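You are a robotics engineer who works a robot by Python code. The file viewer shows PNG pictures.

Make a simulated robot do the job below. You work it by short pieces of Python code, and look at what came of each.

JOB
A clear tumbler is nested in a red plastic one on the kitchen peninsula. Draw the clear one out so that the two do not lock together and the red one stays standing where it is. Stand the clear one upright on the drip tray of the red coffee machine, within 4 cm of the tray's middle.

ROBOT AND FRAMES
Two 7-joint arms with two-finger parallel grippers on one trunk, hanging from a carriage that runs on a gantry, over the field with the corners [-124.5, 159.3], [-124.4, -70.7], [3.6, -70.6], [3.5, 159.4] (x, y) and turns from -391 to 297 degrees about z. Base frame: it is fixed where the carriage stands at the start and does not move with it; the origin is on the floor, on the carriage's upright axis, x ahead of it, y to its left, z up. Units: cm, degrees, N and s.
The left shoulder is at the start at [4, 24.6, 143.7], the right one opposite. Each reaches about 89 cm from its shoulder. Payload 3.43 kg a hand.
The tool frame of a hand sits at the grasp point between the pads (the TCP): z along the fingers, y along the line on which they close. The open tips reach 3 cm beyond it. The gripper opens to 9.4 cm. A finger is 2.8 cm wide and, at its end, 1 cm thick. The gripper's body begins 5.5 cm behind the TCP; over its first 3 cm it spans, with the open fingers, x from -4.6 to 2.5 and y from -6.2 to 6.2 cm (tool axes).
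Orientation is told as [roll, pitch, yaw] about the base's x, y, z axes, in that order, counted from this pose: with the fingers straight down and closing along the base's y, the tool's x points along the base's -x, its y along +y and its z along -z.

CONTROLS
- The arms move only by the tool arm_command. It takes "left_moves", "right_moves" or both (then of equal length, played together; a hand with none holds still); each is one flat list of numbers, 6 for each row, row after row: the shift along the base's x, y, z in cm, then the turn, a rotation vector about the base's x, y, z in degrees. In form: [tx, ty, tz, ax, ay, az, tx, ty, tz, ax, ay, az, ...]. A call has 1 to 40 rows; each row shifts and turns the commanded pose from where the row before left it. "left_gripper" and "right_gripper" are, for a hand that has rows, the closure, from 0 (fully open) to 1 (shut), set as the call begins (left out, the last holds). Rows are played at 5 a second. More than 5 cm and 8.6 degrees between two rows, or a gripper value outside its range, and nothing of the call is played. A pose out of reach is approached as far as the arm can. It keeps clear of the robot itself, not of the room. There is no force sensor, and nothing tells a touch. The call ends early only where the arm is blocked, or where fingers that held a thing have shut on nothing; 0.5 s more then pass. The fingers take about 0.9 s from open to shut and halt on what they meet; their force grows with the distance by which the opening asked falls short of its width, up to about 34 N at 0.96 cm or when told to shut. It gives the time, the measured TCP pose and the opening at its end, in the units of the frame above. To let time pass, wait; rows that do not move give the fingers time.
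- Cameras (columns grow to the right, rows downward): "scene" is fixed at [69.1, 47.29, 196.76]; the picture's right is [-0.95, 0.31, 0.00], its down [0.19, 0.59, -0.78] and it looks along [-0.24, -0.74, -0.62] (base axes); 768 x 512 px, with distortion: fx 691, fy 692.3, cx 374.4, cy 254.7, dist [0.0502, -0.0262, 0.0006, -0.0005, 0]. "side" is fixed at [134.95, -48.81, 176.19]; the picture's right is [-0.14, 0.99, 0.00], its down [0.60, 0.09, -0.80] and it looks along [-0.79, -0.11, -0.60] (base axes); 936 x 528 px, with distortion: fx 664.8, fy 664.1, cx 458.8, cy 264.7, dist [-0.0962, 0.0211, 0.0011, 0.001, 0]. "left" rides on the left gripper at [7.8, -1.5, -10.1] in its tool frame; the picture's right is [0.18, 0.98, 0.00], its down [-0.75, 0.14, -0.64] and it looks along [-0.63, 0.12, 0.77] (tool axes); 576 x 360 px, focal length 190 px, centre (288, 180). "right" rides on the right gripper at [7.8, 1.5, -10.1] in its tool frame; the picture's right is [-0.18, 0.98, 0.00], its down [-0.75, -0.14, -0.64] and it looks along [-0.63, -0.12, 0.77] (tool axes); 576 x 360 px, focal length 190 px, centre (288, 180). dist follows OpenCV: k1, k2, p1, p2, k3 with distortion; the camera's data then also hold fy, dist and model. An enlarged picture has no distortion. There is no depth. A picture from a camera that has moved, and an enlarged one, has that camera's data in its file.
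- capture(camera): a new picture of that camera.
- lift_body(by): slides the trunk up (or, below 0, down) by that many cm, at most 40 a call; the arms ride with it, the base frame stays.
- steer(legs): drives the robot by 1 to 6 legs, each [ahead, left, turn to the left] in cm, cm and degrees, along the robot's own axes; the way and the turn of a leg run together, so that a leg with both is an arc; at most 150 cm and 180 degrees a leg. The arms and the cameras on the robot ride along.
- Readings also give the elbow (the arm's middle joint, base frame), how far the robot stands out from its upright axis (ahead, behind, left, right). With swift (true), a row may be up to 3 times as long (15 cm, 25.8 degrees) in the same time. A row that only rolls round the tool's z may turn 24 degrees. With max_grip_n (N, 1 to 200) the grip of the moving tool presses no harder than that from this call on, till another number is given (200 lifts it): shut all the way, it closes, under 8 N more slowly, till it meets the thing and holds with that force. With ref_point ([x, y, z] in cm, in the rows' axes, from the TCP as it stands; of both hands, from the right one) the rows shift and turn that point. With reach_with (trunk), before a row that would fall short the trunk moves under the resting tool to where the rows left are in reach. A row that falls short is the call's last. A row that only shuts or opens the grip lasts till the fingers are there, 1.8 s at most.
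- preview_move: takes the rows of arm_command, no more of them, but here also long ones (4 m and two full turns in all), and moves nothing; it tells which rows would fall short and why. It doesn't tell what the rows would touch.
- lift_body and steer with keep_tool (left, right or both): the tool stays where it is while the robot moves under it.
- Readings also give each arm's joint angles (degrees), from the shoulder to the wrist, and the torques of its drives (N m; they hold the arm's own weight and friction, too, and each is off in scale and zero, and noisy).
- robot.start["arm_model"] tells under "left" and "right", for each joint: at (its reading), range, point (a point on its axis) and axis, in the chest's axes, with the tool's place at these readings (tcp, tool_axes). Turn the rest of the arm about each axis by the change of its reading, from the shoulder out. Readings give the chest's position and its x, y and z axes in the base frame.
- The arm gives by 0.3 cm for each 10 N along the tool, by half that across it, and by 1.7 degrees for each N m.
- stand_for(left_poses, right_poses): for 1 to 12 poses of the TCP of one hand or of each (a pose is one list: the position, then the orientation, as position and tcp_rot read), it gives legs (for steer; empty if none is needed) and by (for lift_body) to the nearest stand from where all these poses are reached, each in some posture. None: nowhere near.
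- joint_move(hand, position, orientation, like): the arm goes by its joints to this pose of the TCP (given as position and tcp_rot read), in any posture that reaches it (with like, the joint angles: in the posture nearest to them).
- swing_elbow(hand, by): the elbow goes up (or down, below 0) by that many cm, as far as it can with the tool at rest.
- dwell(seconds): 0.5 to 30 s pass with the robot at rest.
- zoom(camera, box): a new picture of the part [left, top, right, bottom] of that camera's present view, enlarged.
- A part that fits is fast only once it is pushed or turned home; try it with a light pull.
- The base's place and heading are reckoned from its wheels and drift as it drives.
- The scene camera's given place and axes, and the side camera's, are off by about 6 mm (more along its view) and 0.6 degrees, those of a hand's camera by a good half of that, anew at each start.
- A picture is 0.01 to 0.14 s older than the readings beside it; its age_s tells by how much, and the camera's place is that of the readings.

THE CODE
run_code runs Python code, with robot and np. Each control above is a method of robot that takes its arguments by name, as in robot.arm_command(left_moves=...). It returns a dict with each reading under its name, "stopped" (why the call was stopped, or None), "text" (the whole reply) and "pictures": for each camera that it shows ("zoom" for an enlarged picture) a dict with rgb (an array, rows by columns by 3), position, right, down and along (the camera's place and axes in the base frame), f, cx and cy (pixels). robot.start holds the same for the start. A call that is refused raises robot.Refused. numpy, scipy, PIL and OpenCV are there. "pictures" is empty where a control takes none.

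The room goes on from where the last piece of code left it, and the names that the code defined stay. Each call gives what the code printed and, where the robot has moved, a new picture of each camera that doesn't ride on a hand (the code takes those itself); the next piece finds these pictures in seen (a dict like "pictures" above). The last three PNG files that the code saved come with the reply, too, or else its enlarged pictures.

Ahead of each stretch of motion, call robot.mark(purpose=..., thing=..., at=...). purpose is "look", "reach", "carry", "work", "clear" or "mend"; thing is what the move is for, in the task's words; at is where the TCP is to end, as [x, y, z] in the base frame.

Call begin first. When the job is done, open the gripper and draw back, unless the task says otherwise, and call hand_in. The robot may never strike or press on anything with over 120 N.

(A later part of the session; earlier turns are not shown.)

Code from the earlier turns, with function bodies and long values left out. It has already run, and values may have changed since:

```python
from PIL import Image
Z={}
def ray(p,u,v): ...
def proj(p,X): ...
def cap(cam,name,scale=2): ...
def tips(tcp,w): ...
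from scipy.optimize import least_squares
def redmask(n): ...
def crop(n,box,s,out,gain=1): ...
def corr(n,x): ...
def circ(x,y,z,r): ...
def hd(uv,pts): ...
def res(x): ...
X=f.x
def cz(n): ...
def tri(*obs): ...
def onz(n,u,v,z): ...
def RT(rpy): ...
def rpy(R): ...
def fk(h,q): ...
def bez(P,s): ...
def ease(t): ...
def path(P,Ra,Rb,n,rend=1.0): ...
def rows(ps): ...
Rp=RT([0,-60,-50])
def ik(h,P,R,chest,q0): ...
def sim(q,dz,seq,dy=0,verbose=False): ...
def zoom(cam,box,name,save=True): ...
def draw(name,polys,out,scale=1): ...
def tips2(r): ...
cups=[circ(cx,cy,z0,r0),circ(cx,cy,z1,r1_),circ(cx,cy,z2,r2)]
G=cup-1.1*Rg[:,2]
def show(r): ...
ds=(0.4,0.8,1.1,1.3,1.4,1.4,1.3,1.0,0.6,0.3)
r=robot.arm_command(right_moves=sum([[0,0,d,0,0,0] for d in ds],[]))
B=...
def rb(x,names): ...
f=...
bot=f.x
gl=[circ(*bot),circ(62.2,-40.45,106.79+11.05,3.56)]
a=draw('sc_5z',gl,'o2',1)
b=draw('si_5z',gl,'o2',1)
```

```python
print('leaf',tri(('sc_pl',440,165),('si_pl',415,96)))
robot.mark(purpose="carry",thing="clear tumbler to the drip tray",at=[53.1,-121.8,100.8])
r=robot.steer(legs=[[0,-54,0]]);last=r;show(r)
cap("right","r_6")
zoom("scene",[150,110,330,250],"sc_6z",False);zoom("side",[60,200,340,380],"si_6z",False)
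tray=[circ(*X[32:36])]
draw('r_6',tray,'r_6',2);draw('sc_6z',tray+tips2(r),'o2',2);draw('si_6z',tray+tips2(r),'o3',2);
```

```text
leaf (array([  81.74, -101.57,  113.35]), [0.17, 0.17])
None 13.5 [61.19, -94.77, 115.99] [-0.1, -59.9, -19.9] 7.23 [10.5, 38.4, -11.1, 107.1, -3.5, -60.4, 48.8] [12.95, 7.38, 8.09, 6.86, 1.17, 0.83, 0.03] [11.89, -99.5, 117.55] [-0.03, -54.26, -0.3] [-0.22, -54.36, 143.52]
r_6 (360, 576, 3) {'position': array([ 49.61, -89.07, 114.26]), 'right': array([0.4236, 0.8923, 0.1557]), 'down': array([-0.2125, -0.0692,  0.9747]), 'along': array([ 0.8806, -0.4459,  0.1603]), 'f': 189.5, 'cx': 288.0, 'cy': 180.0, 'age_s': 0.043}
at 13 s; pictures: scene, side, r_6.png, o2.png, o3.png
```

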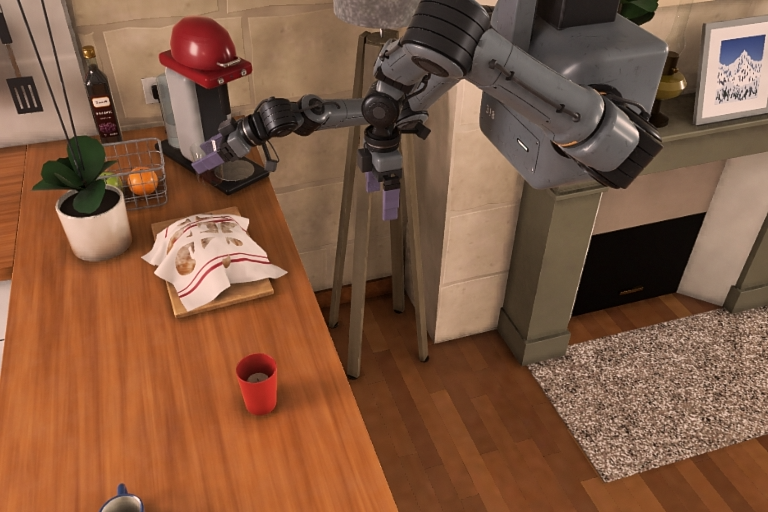

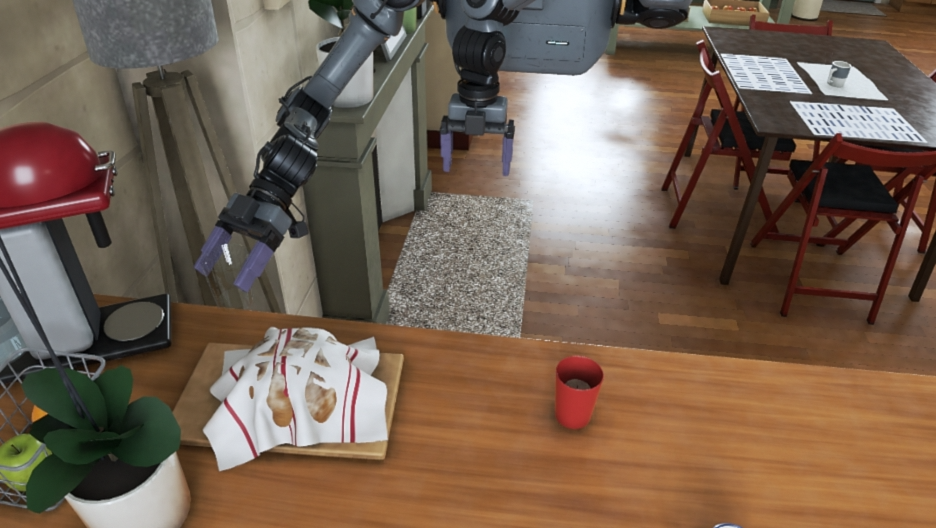

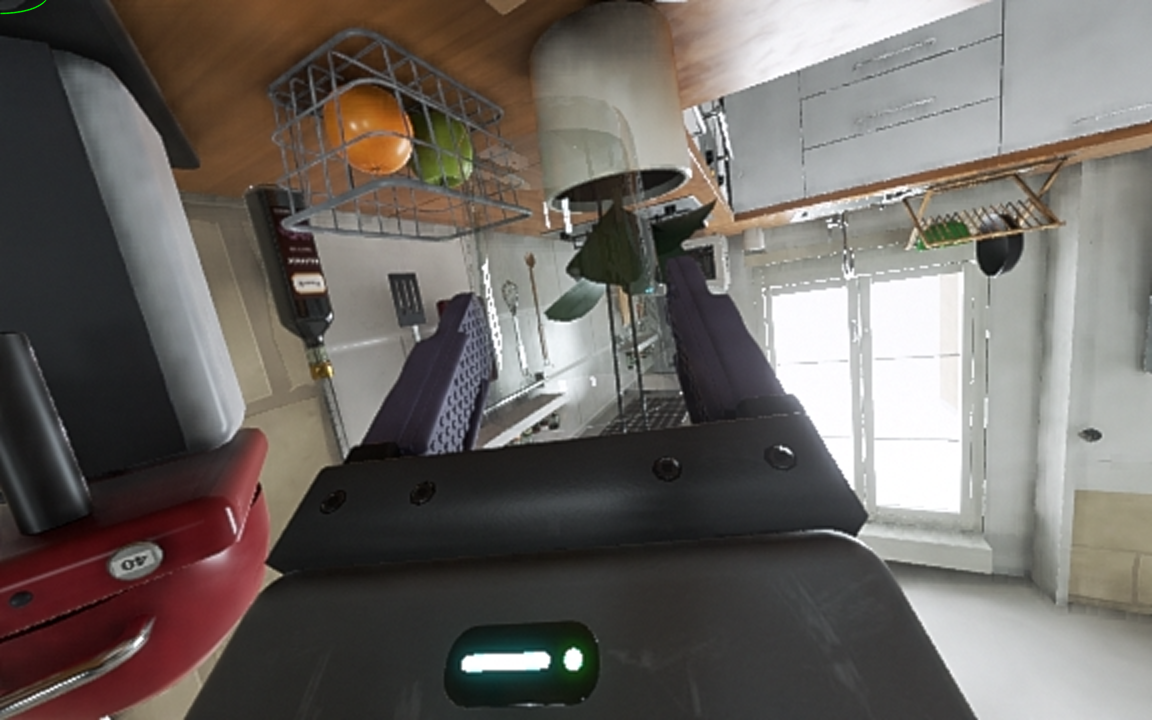

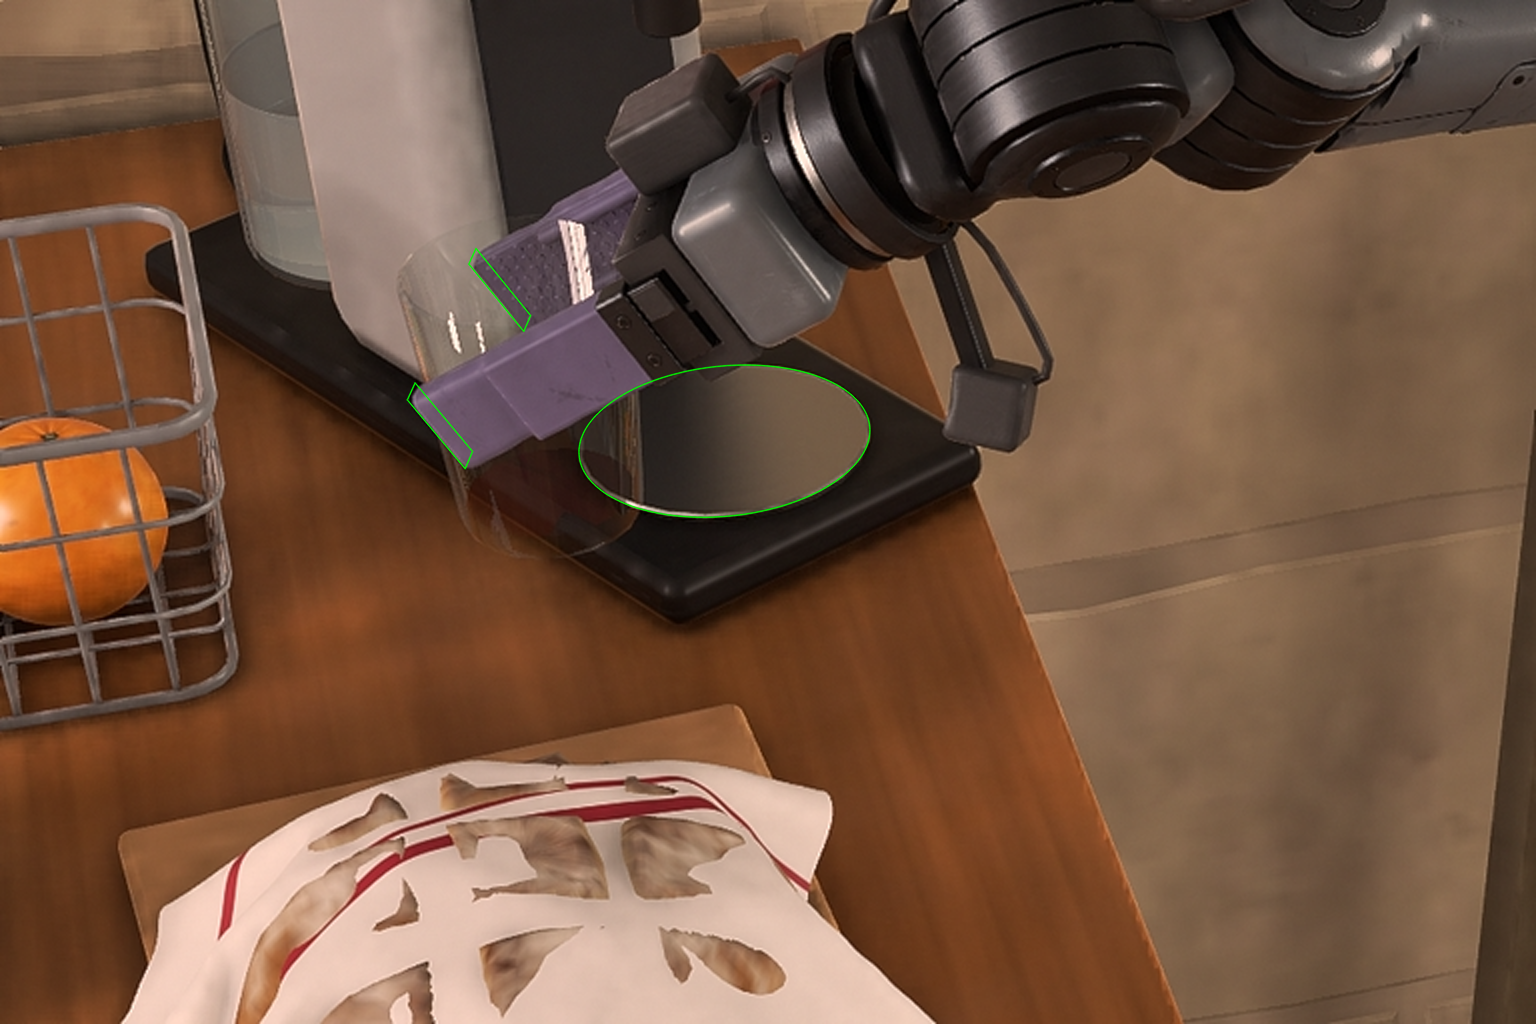

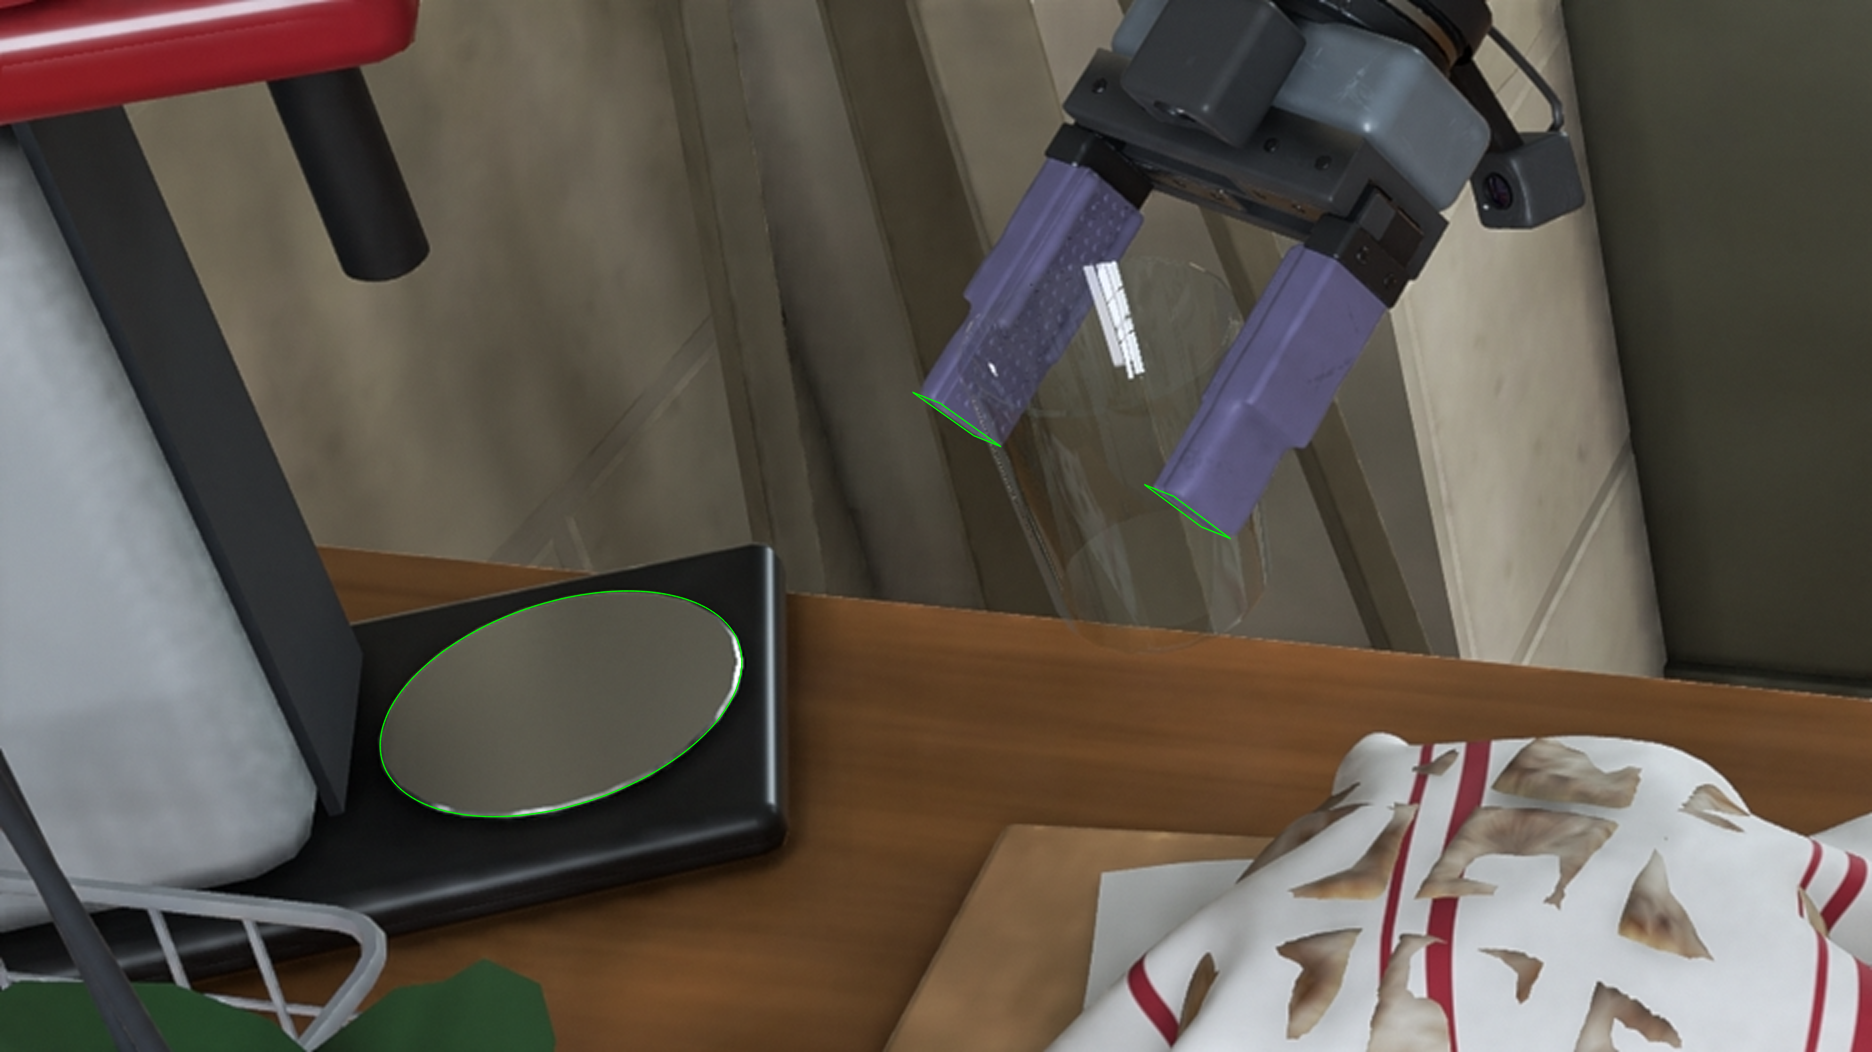

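```python
pc=np.array(last['right_position']);Rc=RT([0,-60,last['right_tcp_rot'][2]])
h2=np.array([np.cos(np.radians(-50)),np.sin(np.radians(-50)),0])
PL=np.array([53.74,-122.5,93.78+7.0])-1.0*h2
ps=path([pc,[54,-102,113.5],[48.5,-113,102.5],PL+[0,0,1.5]],Rc,Rp,18,0.85)
r2=rows(ps);print(np.abs(np.array(r2).reshape(-1,6)).max(0),PL)
body=np.array([[x,y,z] for x in (-4.6,) for y in (-2,0,2) for z in (-5.5,-8,-11)]+[[x,y,z] for x in (-2.5,2.5) for y in (-6,6) for z in (-5.5,-11)]+[[x,y,3] for x in (-1.4,1.4) for y in (-4.7,4.7)]+[[10,1.5,-10]])
for p,R in ps:
    Wp=np.vstack([p+body@R.T,circ(*(p+1.1*R[:,2])[:2],p[2]+1.85,3.6)])
    d=np.hypot(np.maximum(np.hypot(Wp[:,0]-53.73,Wp[:,1]+122.5)-1.4,0),np.maximum(111.2-Wp[:,2],0)).min()
    print(p.round(1),'foot',round(p[2]-7,1),'spout gap',round(d,1),'cam',(p+R@[10,1.5,-10]).round(0))
print(robot.preview_move(right_moves=r2+[0,0,-2,0,0,0]+list(-12*h2+[0,0,4])+[0,0,0])['text'])
```

```text
[1.3039 2.4852 1.6221 0.     0.     3.0834] [  53.09721239 -121.73395556  100.78      ]
[ 61.2 -94.8 116. ] foot 109.0 spout gap 22.0 cam [ 49. -89. 112.]
[ 61.  -94.9 115.9] foot 108.9 spout gap 21.8 cam [ 49. -89. 112.]
[ 60.5 -95.4 115.7] foot 108.7 spout gap 21.4 cam [ 48. -89. 112.]
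[ 59.8 -96.3 115.4] foot 108.4 spout gap 20.5 cam [ 48. -90. 112.]
[ 58.7 -97.5 114.8] foot 107.8 spout gap 18.9 cam [ 47. -90. 111.]
[ 57.5 -99.  114. ] foot 107.0 spout gap 17.0 cam [ 46. -91. 110.]
[  56.2 -100.8  112.8] foot 105.8 spout gap 14.9 cam [ 45. -93. 109.]
[  54.9 -102.9  111.5] foot 104.5 spout gap 12.5 cam [ 44. -94. 108.]
[  53.7 -105.2  109.9] foot 102.9 spout gap 10.2 cam [ 44. -96. 106.]
[  52.7 -107.7  108.3] foot 101.3 spout gap 8.4 cam [ 43. -98. 105.]
[  52.  -110.2  106.7] foot 99.7 spout gap 7.2 cam [  43. -100.  103.]
[  51.5 -112.6  105.3] foot 98.3 spout gap 5.9 cam [  43. -102.  102.]
[  51.4 -114.9  104.2] foot 97.2 spout gap 5.6 cam [  43. -104.  101.]
[  51.6 -116.9  103.3] foot 96.3 spout gap 6.0 cam [  44. -106.  100.]
[  51.9 -118.6  102.8] foot 95.8 spout gap 5.6 cam [  44. -107.   99.]
[  52.3 -120.   102.5] foot 95.5 spout gap 4.4 cam [  45. -109.   99.]
[  52.7 -120.9  102.3] foot 95.3 spout gap 3.6 cam [  45. -110.   99.]
[  53.  -121.5  102.3] foot 95.3 spout gap 3.2 cam [  45. -110.   99.]
[  53.1 -121.7  102.3] foot 95.3 spout gap 3.0 cam [  45. -110.   99.]
every row is in reach
at 13 s; pictures: scene, side
```

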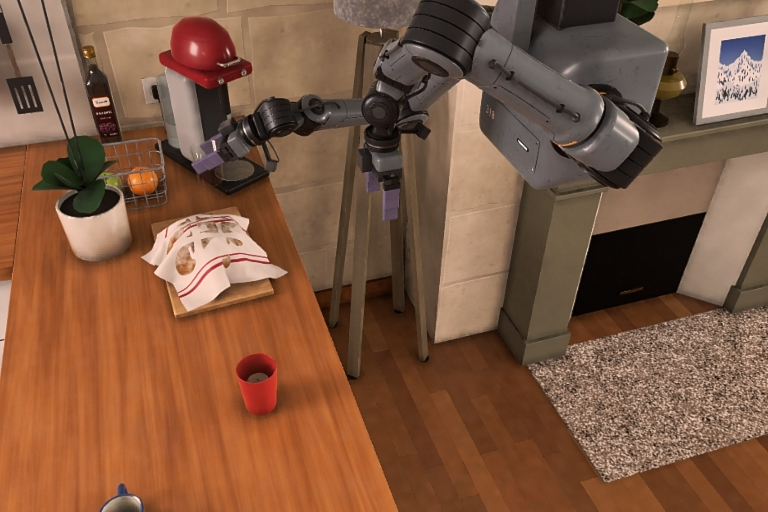

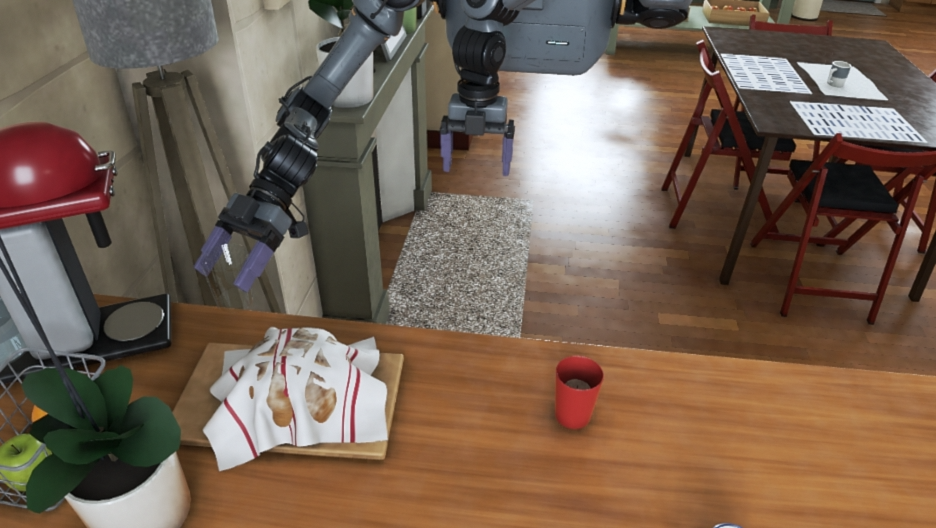

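```python
r=robot.arm_command(right_moves=r2);last=r;show(r)
def glass(r):
    p=np.array(r['right_position']);R=RT(r['right_tcp_rot']);c=p+1.1*R[:,2]
    return [circ(c[0],c[1],p[2]-6.95,2.8),circ(c[0],c[1],p[2]+1.82,3.56)]
zoom("right",[130,0,450,240],"r_7z",False);zoom("scene",[175,100,305,200],"sc_7z",False);zoom("side",[55,235,215,365],"si_7z",False)
draw('r_7z',tray,'o1',2);draw('sc_7z',glass(r),'o2',2);draw('si_7z',glass(r),'o3',2);
```

```text
None 17.3 [53.07, -121.38, 102.3] [0.0, -59.7, -49.8] 7.23 [1.8, 44.8, -5.2, 77.8, 12.1, -44.8, 57.3] [10.78, 15.49, 8.43, 5.97, 1.7, 0.56, -0.04] [7.86, -102.5, 119.67] [0.12, -53.92, 0.1] [0.04, -54.12, 143.59]
at 17 s; pictures: scene, side, o1.png, o2.png, o3.png
```

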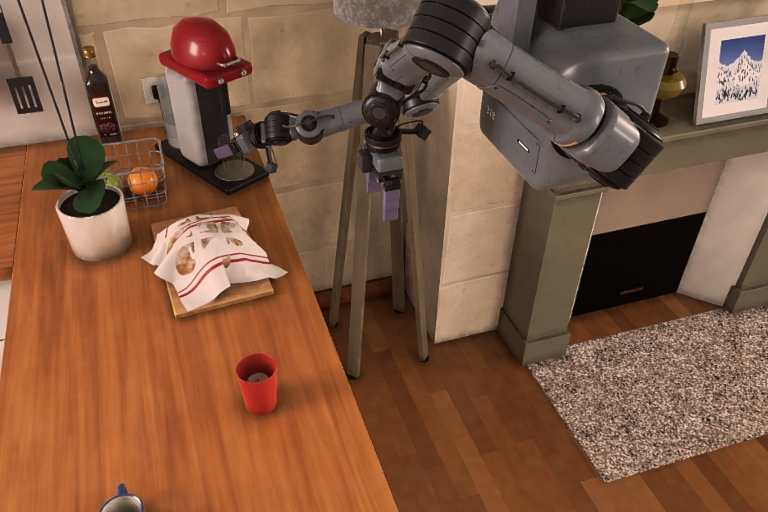

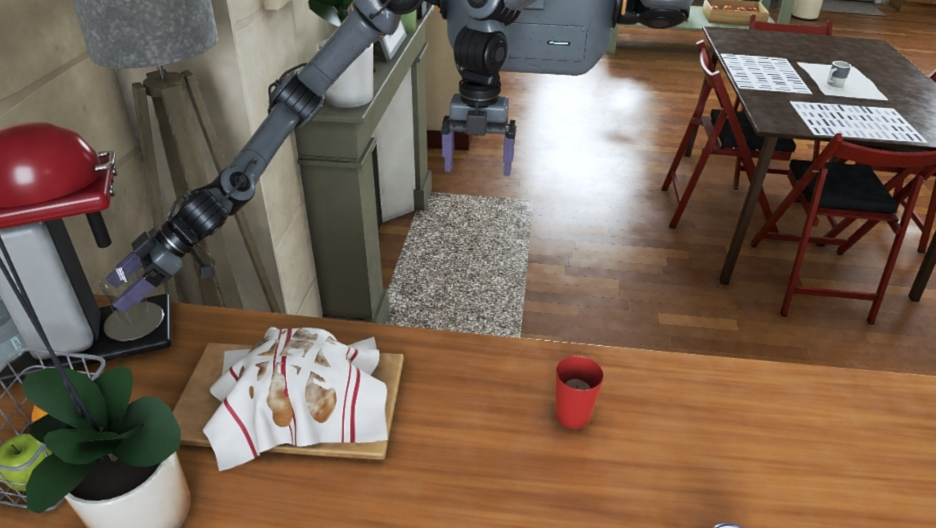

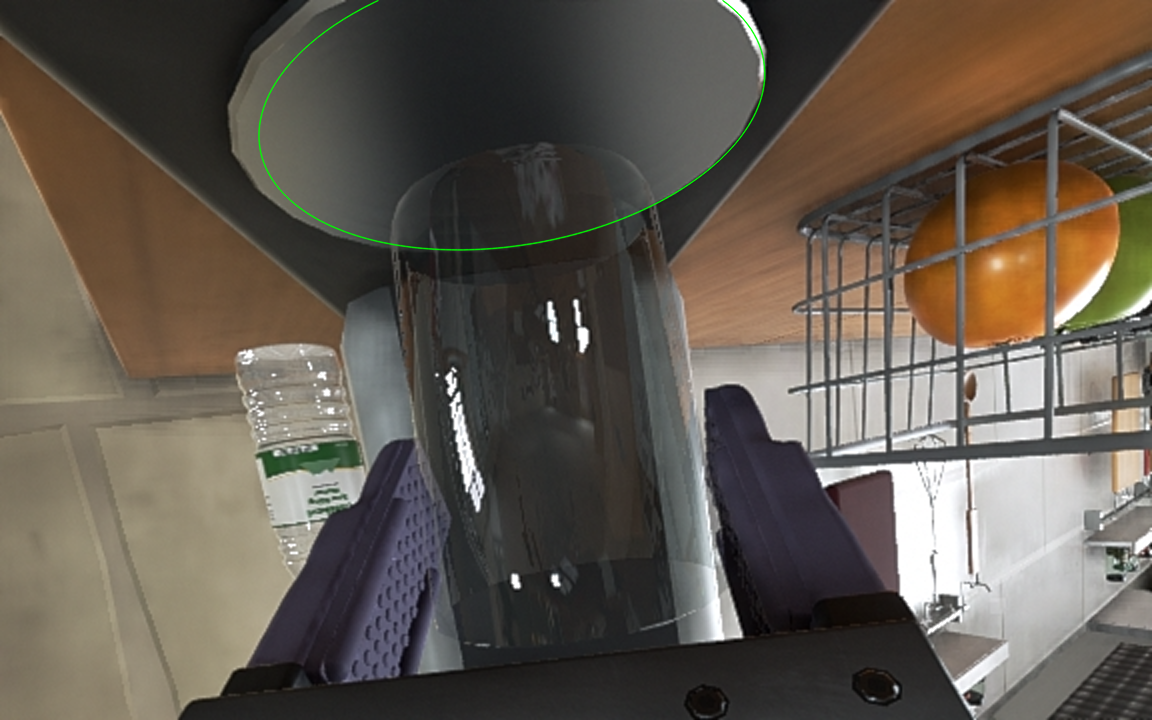

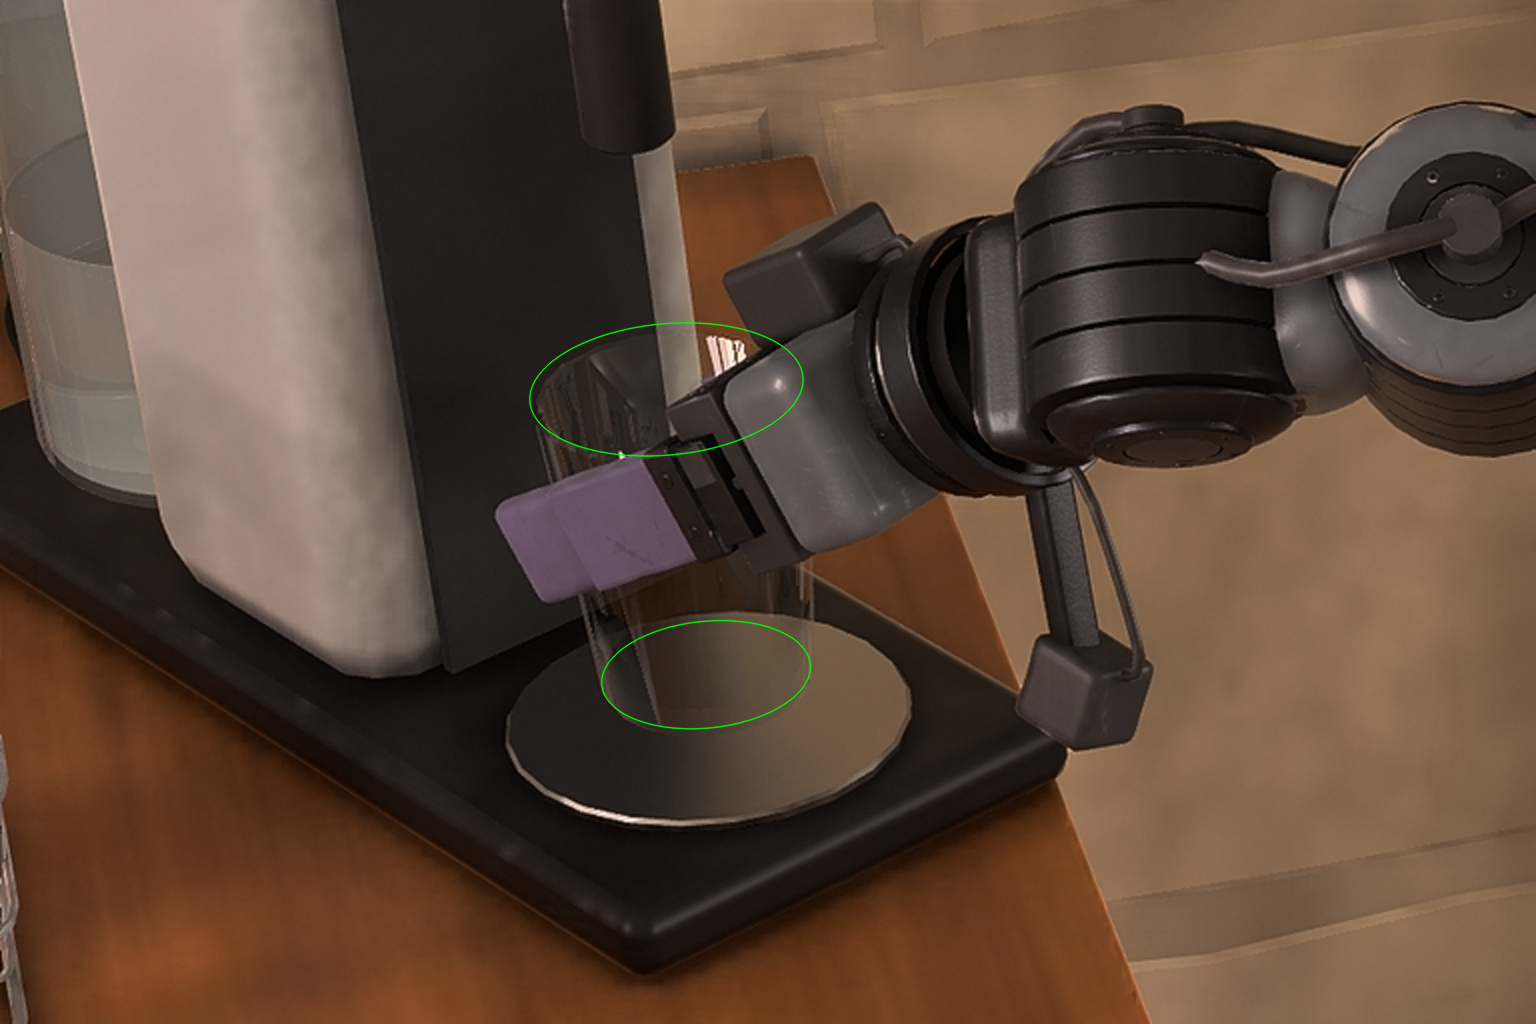

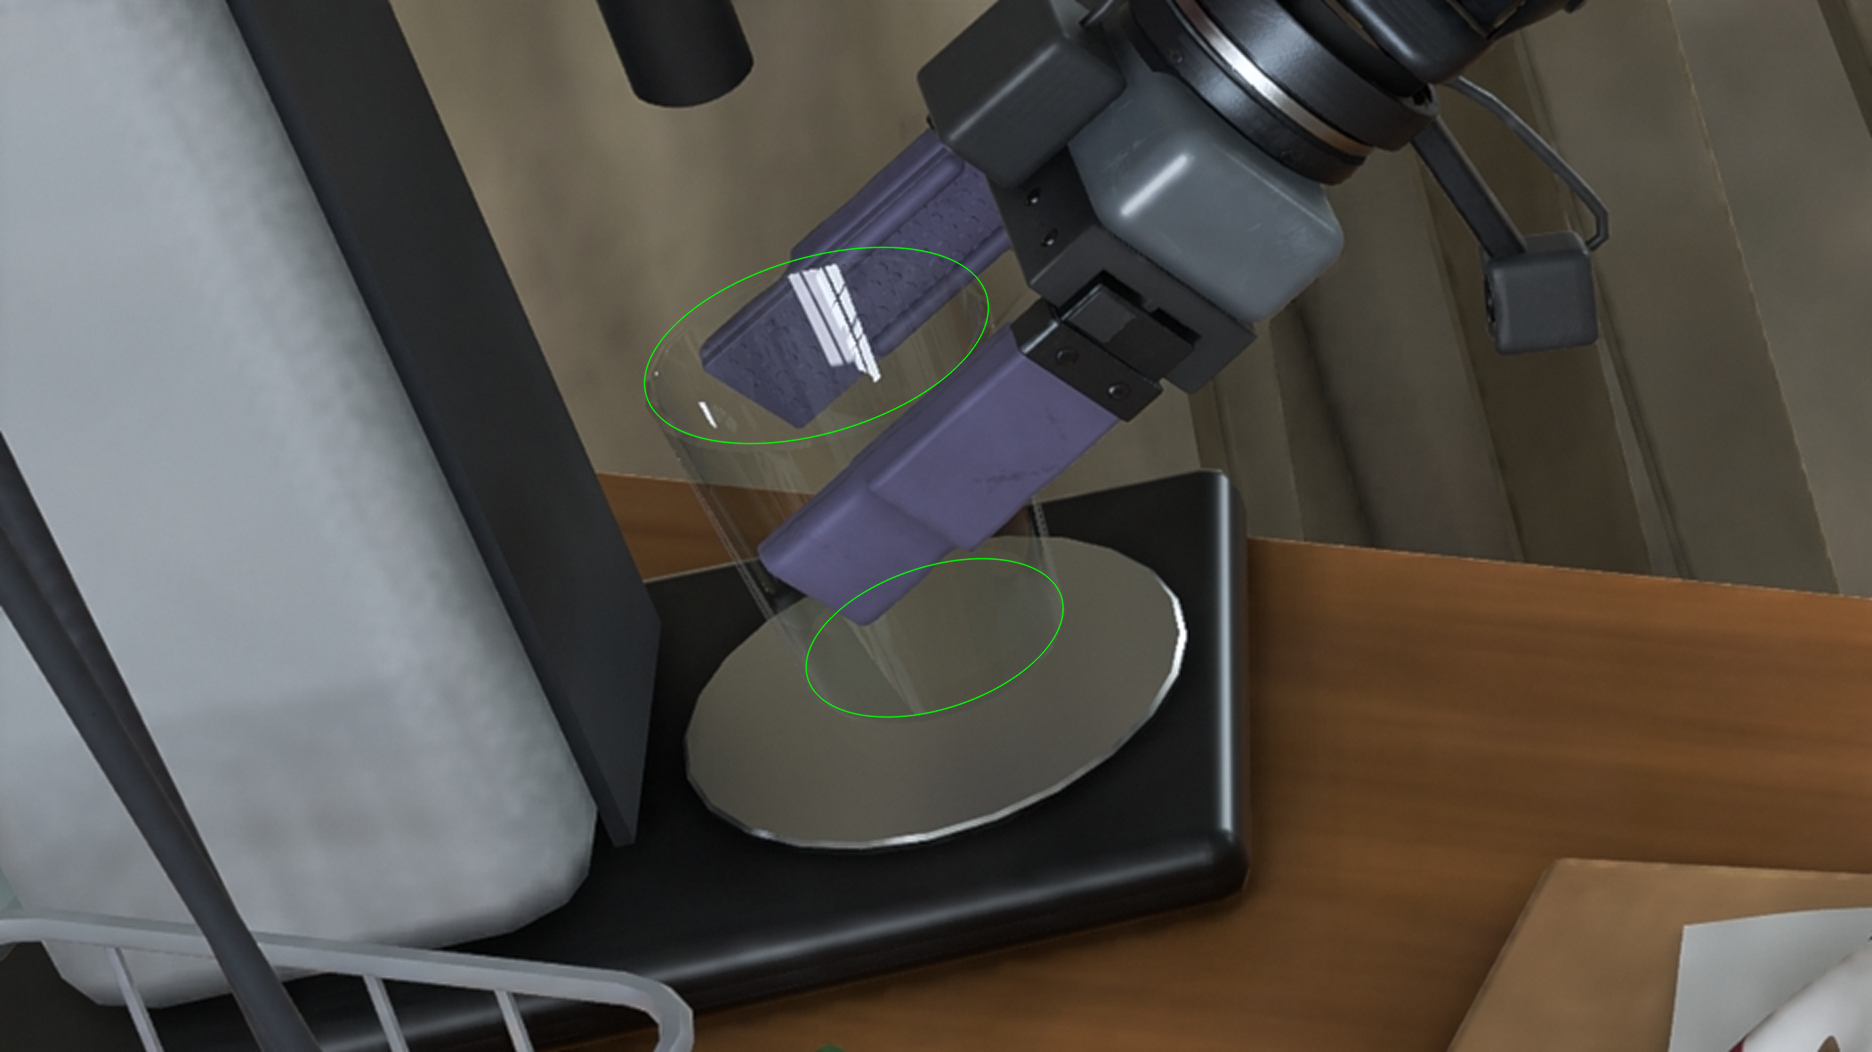

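```python
r=robot.arm_command(right_moves=sum([[0,y,-d,0,0,0] for y,d in ((-.1,.3),(-.15,.45),(-.1,.4),(0,.25),(0,.15),(0,.1))],[]));last=r;show(r)
zoom("right",[130,0,450,240],"r_8z",False);zoom("scene",[175,100,305,200],"sc_8z",False);zoom("side",[55,235,215,365],"si_8z",False)
foot=[circ(*X[32:35],2.8)]
draw('r_8z',[],'o1',2);draw('sc_8z',foot,'o2',1);draw('si_8z',foot,'o3',1);
```

```text
None 18.7 [53.06, -121.86, 101.35] [-0.1, -60.1, -50.0] 7.24 [2.8, 44.1, -6.4, 75.1, 13.4, -42.6, 56.9] [6.41, 10.69, 5.12, 2.15, 0.18, -0.06, 0.1] [8.51, -102.01, 119.39] [0.12, -53.92, 0.1] [0.06, -54.17, 143.61]
at 19 s; pictures: scene, side, o1.png, o2.png, o3.png
```

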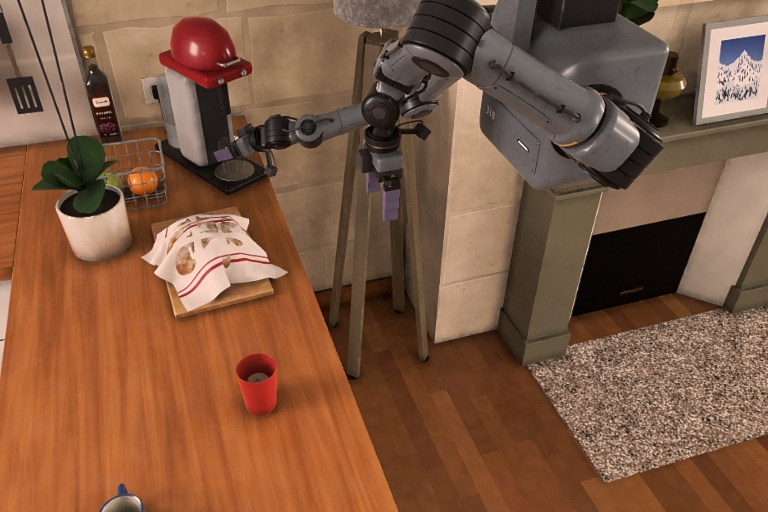

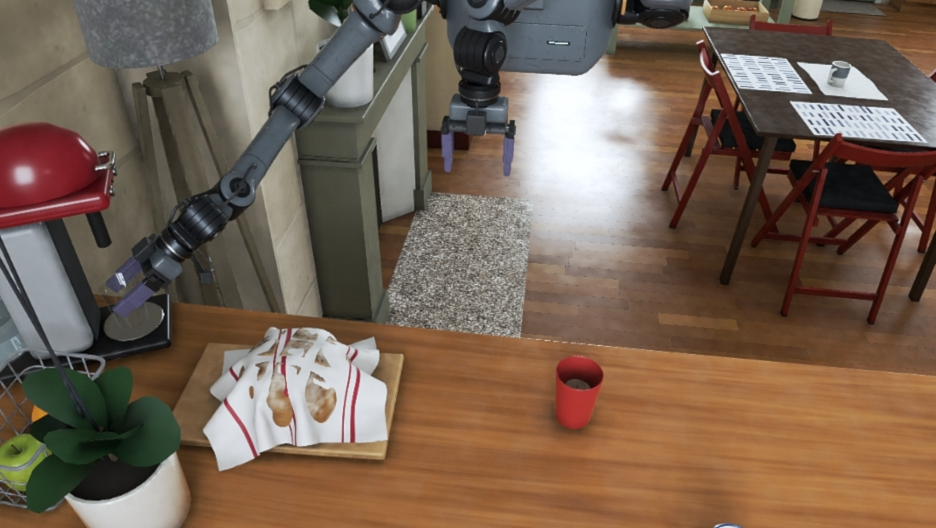

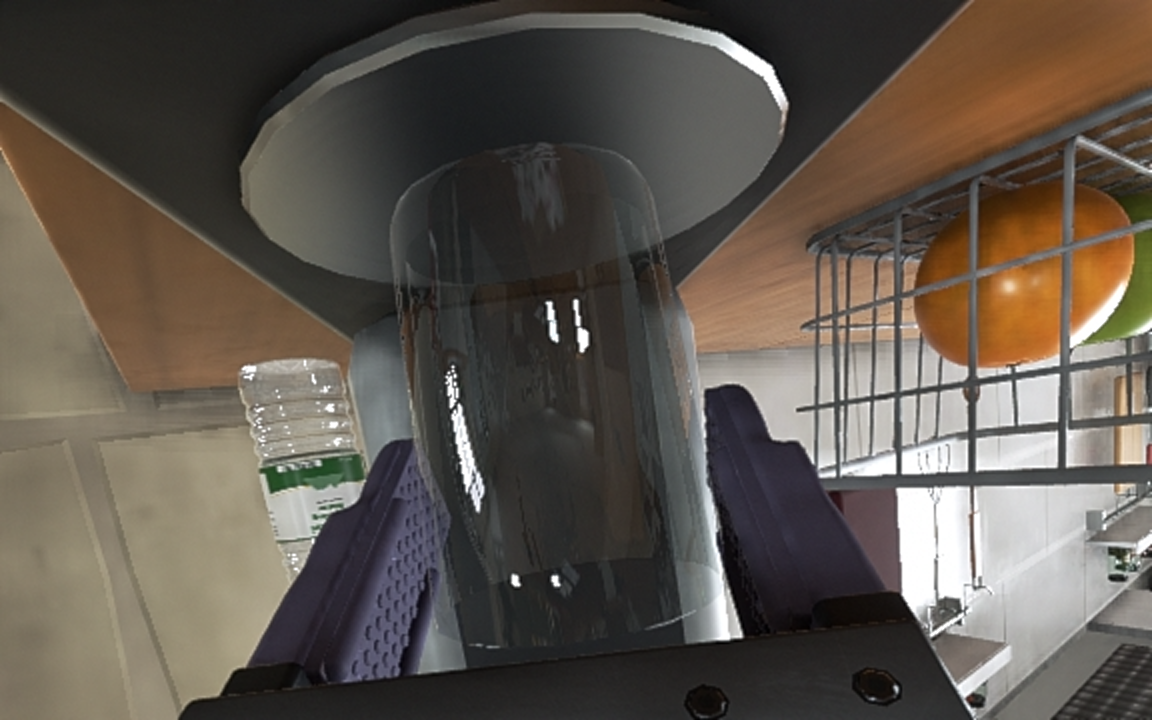

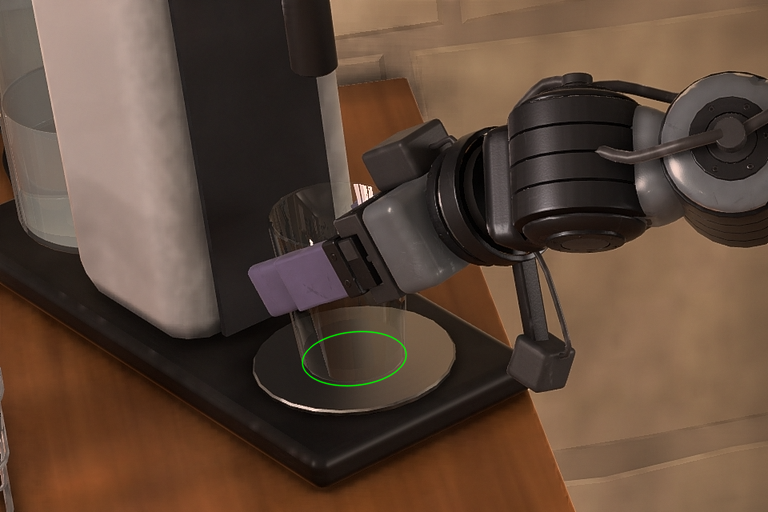

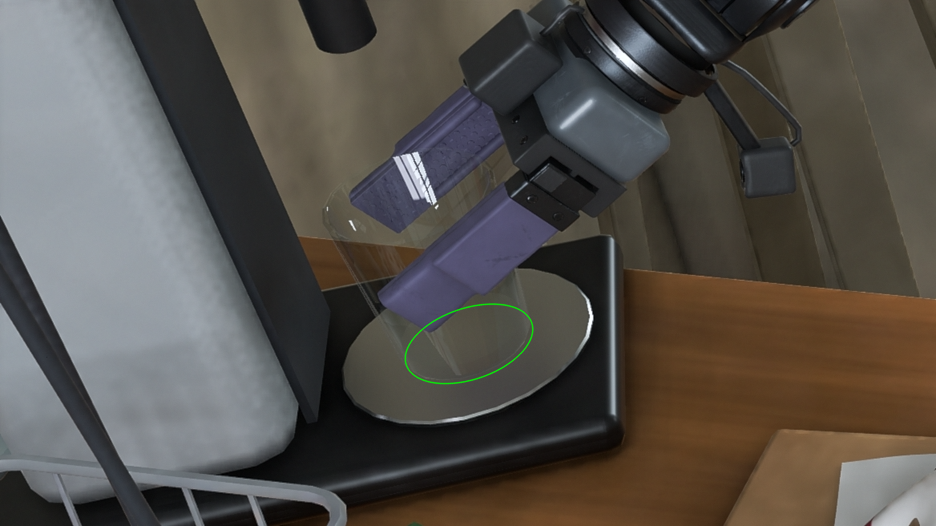

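```python
OUT=np.array(last['right_position'])-16*h2+[0,0,5]
robot.mark(purpose="clear",thing="clear tumbler on the drip tray",at=[round(float(v),1) for v in OUT])
r=robot.arm_command(right_moves=[0,0,0.2,0,0,0,0,0,0.2,0,0,0]+[0]*18,right_gripper=0);last=r;show(r)
zoom("right",[130,0,450,240],"r_9z",False);zoom("scene",[175,100,305,200],"sc_9z",False);zoom("side",[55,235,215,365],"si_9z",False)
draw('r_9z',[],'o1',2);draw('sc_9z',[],'o2',1);draw('si_9z',[],'o3',1);
```

```text
None 19.8 [52.96, -122.0, 100.77] [0.0, -60.1, -50.0] 9.38 [2.8, 44.0, -6.5, 74.6, 13.5, -42.1, 56.9] [10.45, 14.79, 7.83, 5.45, 1.44, 0.46, 0.0] [8.22, -101.76, 118.97] [0.12, -53.92, 0.1] [0.04, -54.13, 143.59]
at 20 s; pictures: scene, side, o1.png, o2.png, o3.png
```

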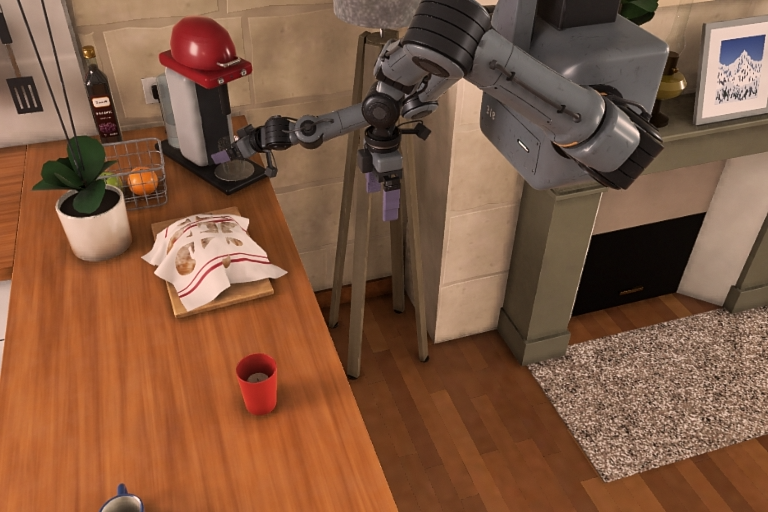

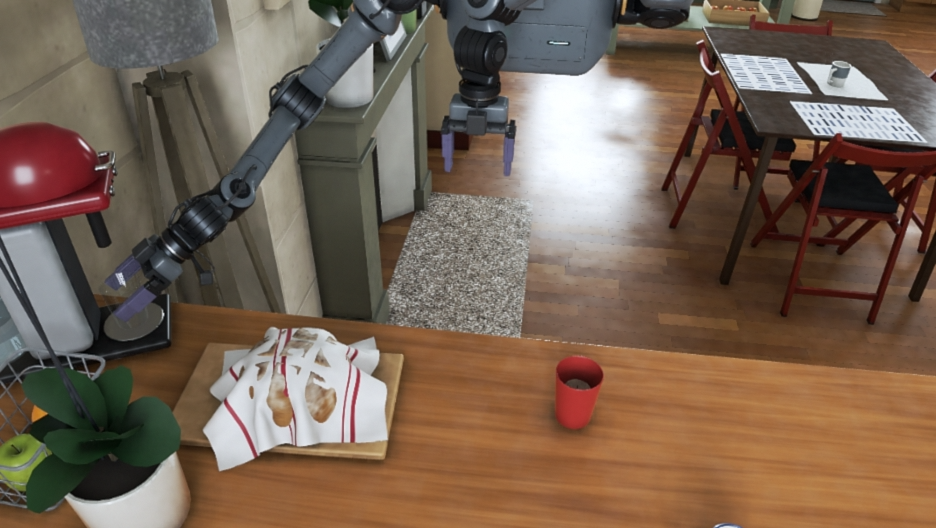

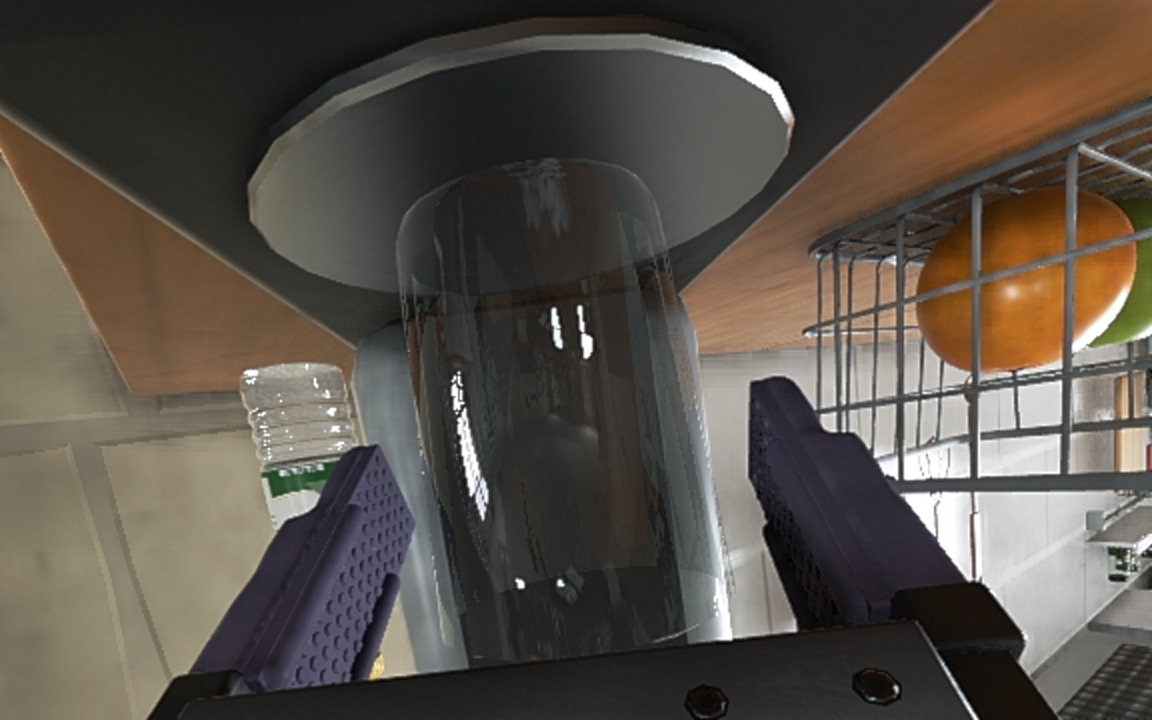

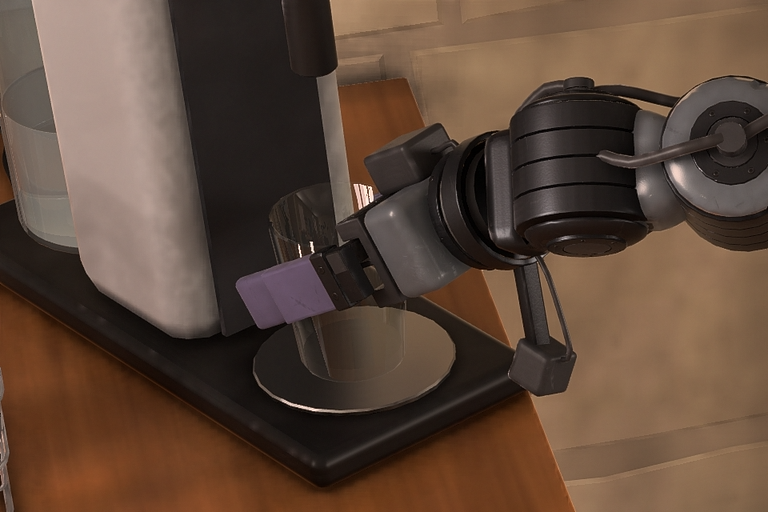

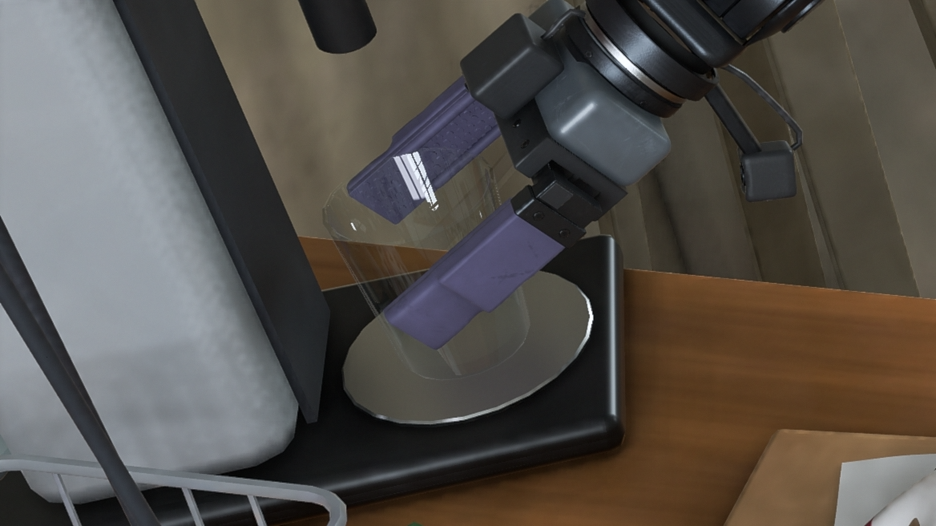

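```python
pc=np.array(last['right_position'])
r3=rows(path([pc,pc-7*h2+[0,0,1],OUT],Rp,Rp,11))
pv=robot.preview_move(right_moves=r3)['text'];print(pv)
if 'every row is in reach' in pv:
    r=robot.arm_command(right_moves=r3);last=r;show(r)
zoom("scene",[175,100,305,200],"sc_az",False);zoom("side",[55,235,215,365],"si_az",False);zoom("side",[525,325,635,435],"si_bz",False)
draw('sc_az',[],'o1',2);draw('si_az',[],'o2',2);draw('si_bz',cups[:2],'o3',1);
```

```text
every row is in reach
None 22.9 [42.7, -109.68, 106.64] [0.0, -60.1, -50.0] 9.38 [-20.7, 54.1, -11.7, 112.0, 42.3, -62.5, 50.5] [5.98, 11.65, 8.36, 4.87, 1.1, 0.57, -0.02] [-0.61, -105.81, 123.76] [0.12, -53.92, 0.1] [-0.08, -54.11, 143.69]
at 23 s; pictures: scene, side, o1.png, o2.png, o3.png
```

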